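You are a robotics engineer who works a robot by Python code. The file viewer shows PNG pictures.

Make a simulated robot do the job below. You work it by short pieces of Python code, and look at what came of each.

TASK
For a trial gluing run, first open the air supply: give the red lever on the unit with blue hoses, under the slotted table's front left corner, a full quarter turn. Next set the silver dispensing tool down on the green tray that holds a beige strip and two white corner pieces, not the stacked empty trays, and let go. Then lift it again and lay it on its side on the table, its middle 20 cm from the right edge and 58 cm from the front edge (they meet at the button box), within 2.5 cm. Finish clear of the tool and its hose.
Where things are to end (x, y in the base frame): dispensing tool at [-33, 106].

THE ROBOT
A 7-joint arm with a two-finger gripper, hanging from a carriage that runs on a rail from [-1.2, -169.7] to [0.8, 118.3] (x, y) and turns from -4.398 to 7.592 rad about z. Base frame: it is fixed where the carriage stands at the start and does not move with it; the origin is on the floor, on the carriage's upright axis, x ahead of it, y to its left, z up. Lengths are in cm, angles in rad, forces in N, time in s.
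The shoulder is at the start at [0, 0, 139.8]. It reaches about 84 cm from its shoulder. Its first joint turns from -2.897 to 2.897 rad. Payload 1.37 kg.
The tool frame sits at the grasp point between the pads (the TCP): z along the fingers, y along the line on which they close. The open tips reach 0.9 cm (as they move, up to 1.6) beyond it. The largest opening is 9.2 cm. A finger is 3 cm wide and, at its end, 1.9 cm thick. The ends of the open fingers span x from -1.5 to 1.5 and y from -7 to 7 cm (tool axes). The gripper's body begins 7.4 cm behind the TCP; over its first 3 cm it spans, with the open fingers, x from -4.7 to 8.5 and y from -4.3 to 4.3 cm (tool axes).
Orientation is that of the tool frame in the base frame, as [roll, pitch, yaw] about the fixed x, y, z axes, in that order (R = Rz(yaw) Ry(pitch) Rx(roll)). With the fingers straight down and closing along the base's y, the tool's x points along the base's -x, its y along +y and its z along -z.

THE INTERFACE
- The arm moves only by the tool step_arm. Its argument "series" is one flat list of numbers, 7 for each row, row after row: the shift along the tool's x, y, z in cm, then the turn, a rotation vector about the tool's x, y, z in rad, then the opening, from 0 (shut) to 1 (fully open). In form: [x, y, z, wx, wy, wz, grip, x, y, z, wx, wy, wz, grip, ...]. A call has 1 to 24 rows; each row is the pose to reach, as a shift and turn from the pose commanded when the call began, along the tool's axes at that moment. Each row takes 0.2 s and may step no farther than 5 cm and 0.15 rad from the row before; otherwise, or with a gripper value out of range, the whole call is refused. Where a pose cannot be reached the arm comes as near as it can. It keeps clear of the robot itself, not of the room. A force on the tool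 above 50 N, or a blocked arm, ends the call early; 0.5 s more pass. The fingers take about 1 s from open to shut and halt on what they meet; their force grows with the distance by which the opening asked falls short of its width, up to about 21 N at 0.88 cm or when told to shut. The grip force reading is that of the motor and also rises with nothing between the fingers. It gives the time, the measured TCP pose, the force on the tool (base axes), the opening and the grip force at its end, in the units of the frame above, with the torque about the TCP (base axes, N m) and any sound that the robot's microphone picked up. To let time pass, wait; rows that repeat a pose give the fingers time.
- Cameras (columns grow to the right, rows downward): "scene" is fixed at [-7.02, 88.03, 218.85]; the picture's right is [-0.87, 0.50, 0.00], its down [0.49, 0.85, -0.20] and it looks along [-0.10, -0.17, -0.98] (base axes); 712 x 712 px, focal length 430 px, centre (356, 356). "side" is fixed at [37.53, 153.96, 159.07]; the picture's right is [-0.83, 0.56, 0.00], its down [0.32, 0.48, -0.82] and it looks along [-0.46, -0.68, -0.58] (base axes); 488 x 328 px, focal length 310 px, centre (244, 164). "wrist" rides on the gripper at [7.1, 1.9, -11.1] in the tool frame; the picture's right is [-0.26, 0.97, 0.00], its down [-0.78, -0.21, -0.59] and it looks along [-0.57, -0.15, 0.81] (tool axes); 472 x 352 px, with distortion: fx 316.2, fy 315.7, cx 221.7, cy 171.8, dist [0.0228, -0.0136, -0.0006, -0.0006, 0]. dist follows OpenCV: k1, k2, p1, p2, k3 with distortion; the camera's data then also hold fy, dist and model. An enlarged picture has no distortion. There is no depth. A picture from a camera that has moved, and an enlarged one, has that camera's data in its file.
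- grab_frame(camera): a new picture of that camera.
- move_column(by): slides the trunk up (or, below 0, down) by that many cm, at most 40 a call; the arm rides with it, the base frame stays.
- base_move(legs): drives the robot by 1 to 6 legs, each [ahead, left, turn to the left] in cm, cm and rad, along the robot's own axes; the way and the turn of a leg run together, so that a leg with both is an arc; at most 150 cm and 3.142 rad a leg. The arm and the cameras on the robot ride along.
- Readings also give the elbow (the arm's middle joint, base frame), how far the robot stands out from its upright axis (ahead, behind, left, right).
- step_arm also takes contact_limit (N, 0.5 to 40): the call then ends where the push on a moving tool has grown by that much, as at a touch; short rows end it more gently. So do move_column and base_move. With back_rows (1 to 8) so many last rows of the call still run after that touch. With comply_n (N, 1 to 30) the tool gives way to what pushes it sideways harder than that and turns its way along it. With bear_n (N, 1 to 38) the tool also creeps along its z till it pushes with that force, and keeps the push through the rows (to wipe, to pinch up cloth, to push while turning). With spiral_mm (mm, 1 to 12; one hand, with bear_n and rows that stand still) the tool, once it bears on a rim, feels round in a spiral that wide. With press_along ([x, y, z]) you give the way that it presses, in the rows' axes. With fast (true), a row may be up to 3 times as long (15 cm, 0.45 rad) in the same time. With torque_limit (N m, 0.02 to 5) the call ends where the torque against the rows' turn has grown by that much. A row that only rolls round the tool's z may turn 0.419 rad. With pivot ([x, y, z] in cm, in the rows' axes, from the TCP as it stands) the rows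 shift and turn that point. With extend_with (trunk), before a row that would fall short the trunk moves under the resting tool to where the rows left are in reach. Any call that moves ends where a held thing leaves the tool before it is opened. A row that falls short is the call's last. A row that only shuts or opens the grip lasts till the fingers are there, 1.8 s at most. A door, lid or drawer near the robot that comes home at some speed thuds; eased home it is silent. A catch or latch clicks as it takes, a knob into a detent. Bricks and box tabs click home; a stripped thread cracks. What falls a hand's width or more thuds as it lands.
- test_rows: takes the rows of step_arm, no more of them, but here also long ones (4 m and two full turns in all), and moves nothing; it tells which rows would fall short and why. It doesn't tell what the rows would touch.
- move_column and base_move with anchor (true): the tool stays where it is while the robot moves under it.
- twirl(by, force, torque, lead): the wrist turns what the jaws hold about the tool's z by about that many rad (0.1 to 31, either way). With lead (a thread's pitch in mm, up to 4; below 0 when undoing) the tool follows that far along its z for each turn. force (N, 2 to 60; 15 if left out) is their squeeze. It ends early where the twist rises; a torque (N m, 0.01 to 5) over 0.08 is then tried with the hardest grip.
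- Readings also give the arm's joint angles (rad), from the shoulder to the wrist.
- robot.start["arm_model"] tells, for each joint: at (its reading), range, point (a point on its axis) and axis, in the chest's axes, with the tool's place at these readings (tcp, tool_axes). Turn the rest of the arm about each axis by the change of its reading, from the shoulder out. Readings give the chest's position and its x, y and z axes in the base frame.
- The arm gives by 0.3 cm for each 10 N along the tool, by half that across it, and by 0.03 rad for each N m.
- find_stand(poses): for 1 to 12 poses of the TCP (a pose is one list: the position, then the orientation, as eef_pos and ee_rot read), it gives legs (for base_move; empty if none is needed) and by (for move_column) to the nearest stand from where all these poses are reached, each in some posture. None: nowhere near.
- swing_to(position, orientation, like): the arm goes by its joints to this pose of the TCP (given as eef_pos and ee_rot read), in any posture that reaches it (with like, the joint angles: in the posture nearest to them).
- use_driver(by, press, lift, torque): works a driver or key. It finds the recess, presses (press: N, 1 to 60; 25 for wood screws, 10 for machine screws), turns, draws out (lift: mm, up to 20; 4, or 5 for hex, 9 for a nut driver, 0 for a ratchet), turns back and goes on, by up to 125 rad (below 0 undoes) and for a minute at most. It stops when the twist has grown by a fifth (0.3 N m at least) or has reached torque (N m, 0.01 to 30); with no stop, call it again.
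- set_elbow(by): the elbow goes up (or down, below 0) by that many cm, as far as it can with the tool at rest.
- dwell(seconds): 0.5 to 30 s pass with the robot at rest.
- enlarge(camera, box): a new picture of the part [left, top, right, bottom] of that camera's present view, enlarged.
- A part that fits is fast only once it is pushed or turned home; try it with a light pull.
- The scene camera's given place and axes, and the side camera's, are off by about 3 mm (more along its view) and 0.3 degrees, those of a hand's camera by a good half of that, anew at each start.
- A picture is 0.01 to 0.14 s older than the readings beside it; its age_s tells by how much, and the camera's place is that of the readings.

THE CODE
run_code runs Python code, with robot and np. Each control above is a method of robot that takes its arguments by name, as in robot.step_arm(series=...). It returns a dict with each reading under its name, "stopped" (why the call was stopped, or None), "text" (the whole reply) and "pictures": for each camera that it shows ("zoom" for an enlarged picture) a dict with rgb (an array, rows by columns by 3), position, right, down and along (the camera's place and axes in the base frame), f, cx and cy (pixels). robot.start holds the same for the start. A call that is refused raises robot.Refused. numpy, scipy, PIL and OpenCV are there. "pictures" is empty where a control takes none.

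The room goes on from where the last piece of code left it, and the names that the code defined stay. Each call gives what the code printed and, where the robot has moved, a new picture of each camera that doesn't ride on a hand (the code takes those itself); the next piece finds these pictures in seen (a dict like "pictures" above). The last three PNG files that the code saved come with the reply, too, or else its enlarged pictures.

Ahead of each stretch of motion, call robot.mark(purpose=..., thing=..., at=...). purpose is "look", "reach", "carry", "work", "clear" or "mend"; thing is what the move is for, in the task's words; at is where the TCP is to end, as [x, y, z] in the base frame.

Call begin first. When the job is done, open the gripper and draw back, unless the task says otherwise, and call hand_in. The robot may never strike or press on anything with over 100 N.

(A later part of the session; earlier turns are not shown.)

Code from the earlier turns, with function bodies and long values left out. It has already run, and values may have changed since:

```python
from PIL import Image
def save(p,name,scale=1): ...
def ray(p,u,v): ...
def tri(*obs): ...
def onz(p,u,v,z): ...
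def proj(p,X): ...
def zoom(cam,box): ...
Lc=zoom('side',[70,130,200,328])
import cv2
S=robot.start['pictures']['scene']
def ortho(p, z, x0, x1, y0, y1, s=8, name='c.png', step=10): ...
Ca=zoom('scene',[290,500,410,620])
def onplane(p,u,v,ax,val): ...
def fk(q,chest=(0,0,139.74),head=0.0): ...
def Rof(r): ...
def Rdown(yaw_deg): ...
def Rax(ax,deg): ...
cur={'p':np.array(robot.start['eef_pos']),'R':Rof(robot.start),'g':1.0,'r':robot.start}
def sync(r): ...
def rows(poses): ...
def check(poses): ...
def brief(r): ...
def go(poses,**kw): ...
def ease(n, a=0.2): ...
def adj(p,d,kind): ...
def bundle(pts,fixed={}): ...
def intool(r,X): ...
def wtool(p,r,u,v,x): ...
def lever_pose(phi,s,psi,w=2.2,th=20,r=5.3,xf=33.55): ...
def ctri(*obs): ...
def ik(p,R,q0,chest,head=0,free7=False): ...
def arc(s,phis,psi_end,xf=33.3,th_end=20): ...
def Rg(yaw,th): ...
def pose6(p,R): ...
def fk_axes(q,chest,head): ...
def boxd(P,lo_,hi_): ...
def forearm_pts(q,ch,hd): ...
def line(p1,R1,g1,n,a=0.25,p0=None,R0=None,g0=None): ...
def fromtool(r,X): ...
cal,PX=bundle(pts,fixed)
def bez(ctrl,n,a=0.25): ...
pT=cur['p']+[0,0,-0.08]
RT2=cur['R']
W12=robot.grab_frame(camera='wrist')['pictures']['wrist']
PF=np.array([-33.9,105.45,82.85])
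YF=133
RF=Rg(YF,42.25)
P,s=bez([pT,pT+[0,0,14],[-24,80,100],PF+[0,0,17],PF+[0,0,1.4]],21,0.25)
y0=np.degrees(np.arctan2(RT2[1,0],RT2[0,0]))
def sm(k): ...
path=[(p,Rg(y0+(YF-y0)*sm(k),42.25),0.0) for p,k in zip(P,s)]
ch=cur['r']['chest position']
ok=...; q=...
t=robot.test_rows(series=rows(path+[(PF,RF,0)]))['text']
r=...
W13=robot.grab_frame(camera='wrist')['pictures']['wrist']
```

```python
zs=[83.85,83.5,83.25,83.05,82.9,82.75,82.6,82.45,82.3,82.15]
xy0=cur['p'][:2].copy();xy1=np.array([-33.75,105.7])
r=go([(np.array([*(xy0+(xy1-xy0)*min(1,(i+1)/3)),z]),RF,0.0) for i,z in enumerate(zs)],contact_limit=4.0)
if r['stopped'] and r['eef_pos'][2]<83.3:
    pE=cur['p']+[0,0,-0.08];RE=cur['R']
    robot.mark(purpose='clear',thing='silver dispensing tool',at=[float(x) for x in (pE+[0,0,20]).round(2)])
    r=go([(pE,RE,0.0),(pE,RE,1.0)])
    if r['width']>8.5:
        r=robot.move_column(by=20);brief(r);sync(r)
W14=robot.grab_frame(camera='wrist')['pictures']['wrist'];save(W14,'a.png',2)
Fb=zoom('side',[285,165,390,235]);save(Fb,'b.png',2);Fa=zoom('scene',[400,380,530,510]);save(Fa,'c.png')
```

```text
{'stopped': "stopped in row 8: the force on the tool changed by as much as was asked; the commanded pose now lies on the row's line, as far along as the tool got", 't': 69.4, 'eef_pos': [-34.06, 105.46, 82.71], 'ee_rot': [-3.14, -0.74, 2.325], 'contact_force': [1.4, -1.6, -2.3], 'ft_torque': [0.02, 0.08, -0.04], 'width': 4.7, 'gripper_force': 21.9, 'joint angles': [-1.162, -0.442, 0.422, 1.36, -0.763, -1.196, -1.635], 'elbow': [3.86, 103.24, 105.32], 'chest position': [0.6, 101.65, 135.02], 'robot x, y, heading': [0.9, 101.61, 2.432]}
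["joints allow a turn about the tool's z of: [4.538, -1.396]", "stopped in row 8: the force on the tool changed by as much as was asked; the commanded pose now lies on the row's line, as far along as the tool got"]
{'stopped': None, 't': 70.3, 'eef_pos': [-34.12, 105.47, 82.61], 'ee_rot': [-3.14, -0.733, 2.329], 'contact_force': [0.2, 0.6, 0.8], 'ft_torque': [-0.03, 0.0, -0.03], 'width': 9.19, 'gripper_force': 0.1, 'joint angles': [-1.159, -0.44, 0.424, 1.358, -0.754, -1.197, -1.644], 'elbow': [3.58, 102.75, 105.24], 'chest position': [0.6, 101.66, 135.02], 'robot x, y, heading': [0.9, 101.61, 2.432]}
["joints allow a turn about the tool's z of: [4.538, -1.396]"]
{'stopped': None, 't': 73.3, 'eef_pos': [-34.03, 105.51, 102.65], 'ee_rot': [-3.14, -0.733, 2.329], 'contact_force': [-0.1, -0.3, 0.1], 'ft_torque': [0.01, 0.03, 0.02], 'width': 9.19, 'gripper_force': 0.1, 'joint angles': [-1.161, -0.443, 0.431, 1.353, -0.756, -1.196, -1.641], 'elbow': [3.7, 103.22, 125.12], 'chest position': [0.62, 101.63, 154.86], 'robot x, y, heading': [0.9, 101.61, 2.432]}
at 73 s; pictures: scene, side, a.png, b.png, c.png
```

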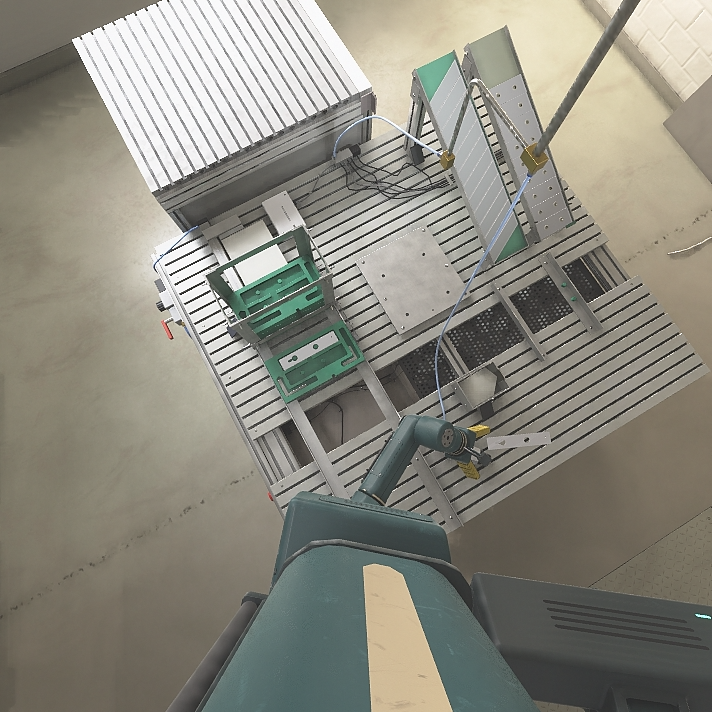

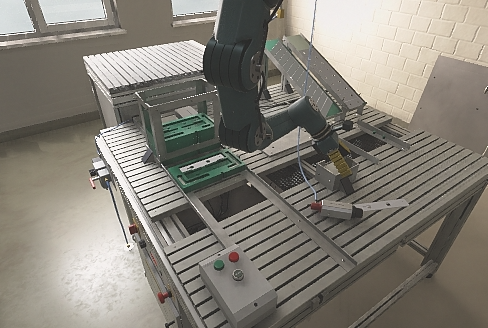

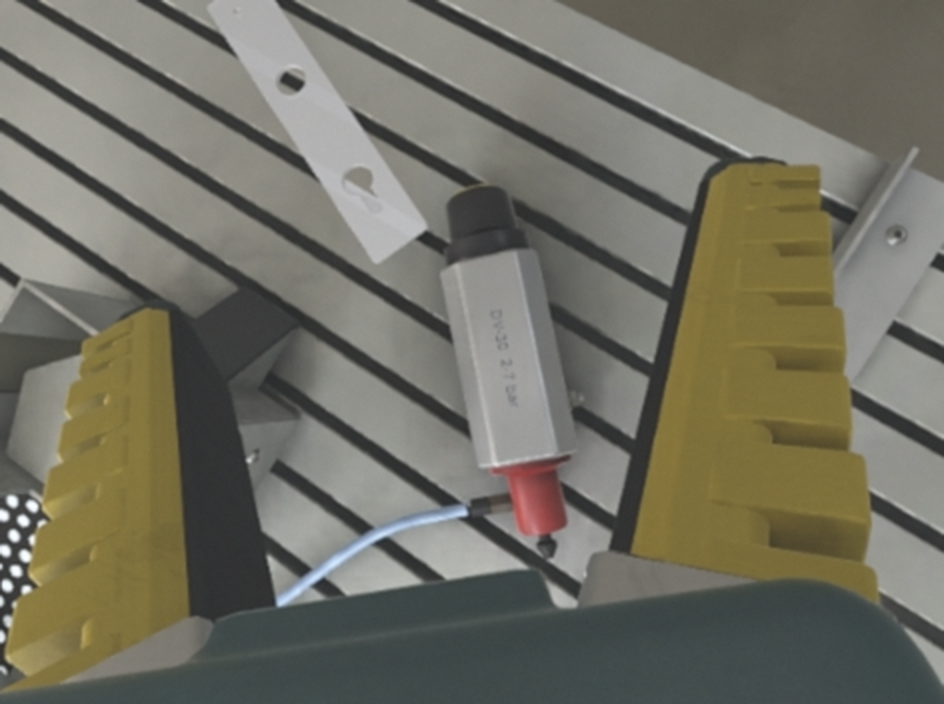

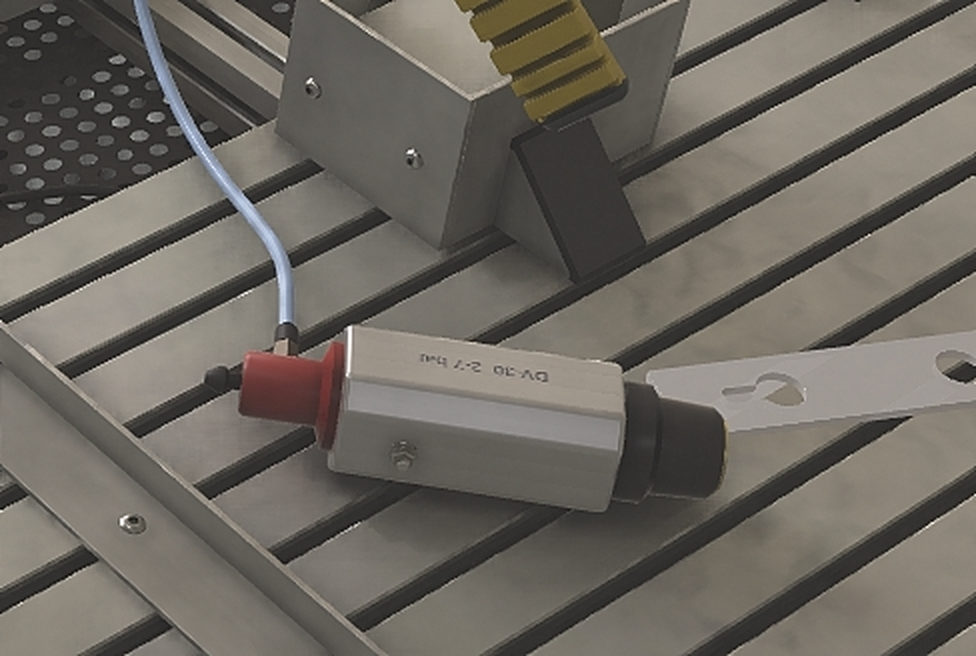

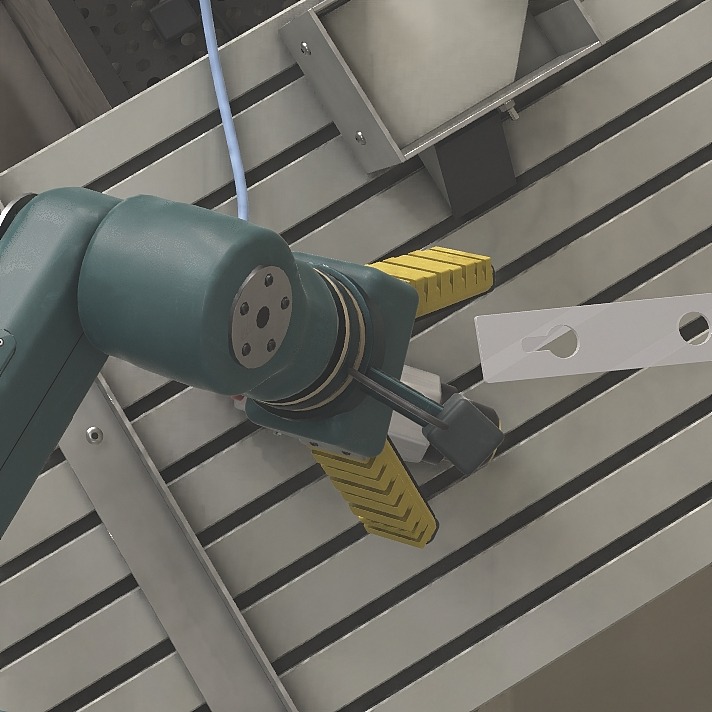

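```python
tip,e1=ctri(('w',W14,547/2,558/2),('d',Fb,204/2,378/2));dv,e2=ctri(('w',W14,496/2,316/2),('d',Fb,541/2,377/2));rr,e3=ctri(('w',W14,513/2,405/2),('d',Fb,423/2,358/2))
print(tip,dv,rr,e1,e2,e3)
Wc=adj(W14,cal['w'],0)
a=onz(Wc,524/2,461/2,85.05);b=onz(Wc,489/2,256/2,85.05);mid=(a+b)/2;ax=(b-a)/np.linalg.norm(b-a);whole=tip[:2]+ax[:2]*9.55
print('body middle',mid,'overall middle',whole.round(2))
edge=onz(Wc,700/2,76/2,80.3);print('right edge',edge)
for m in(mid[:2],whole): print('to given',np.linalg.norm(m-[-33,106]).round(2),'from right',(edge[1]-m[1]).round(1),'from front (slats, frame)',(22.8-m[0]).round(1),(24.1-m[0]).round(1))
S2=robot.grab_frame(camera='scene')['pictures']['scene']
d=np.abs(cv2.GaussianBlur(S2['rgb'].astype(np.float32),(3,3),0)-cv2.GaussianBlur(S['rgb'].astype(np.float32),(3,3),0)).max(-1)
Image.fromarray(np.clip(d*4,0,255).astype(np.uint8)).save('a.png')
save(zoom('scene',[255,305,375,425]),'b.png');save(zoom('side',[80,155,125,190]),'c.png',2)
```

```text
[-27.33  98.02  82.41] [-35.59 106.96  84.99] [-32.65 103.77  85.07] [0.07, 0.07] [0.08, 0.08] [0.1, 0.1]
body middle [-34.075 105.475  85.05 ] overall middle [-33.64 105.19]
right edge [-33.64 123.92  80.3 ]
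to given 1.2 from right 18.4 from front (slats, frame) 56.9 58.2
to given 1.03 from right 18.7 from front (slats, frame) 56.4 57.7
at 73 s; pictures: a.png, b.png, c.png
```

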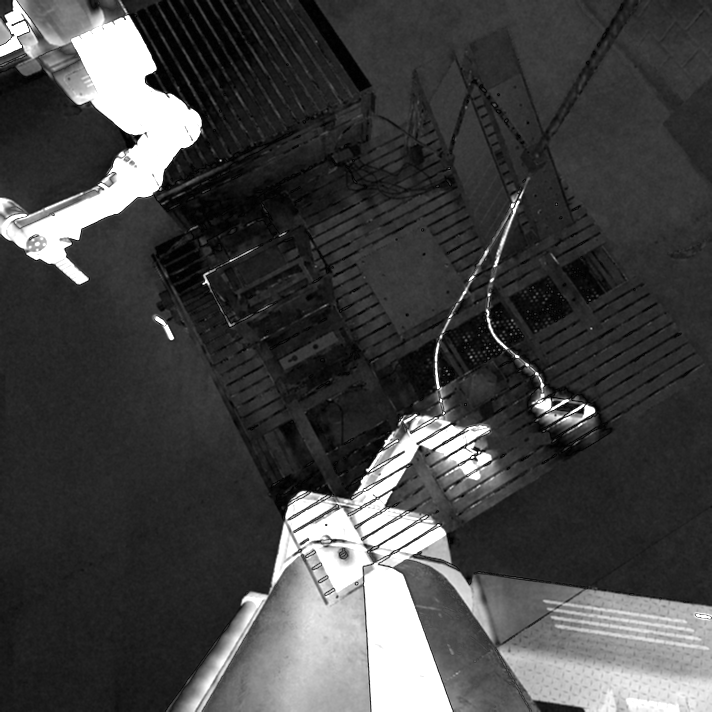

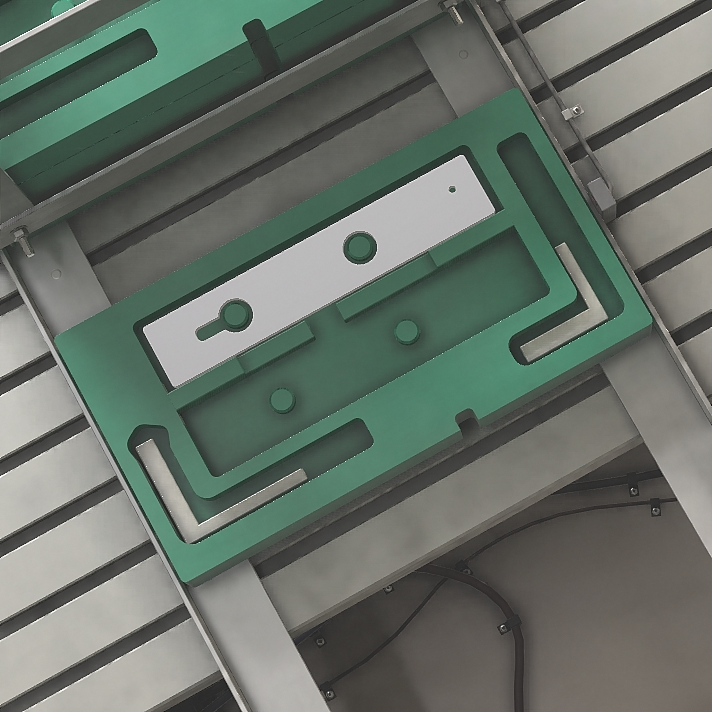

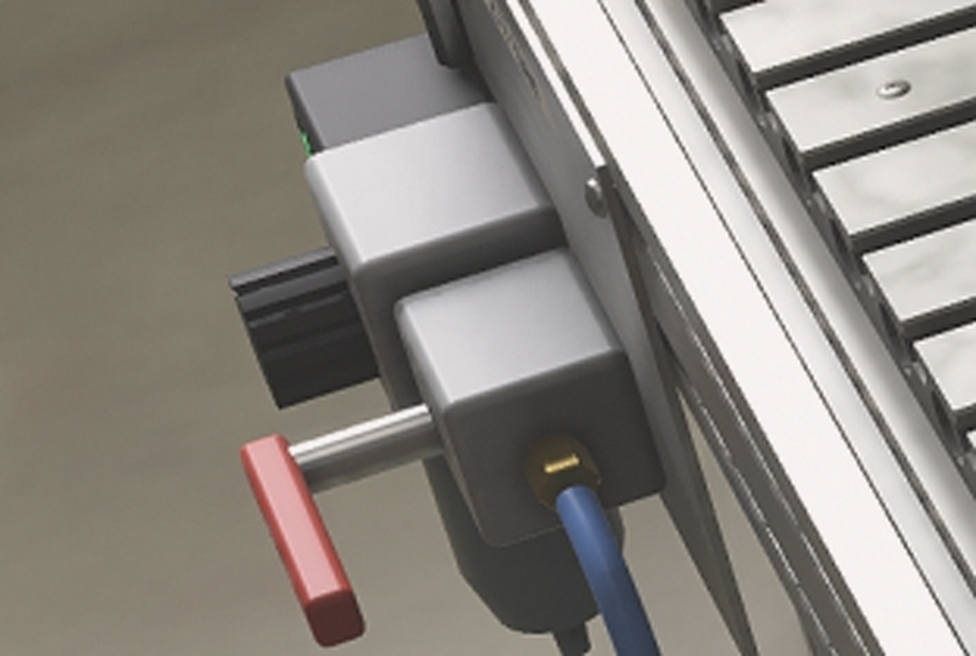

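Request:
hand_in()

```text
Handed in.
```

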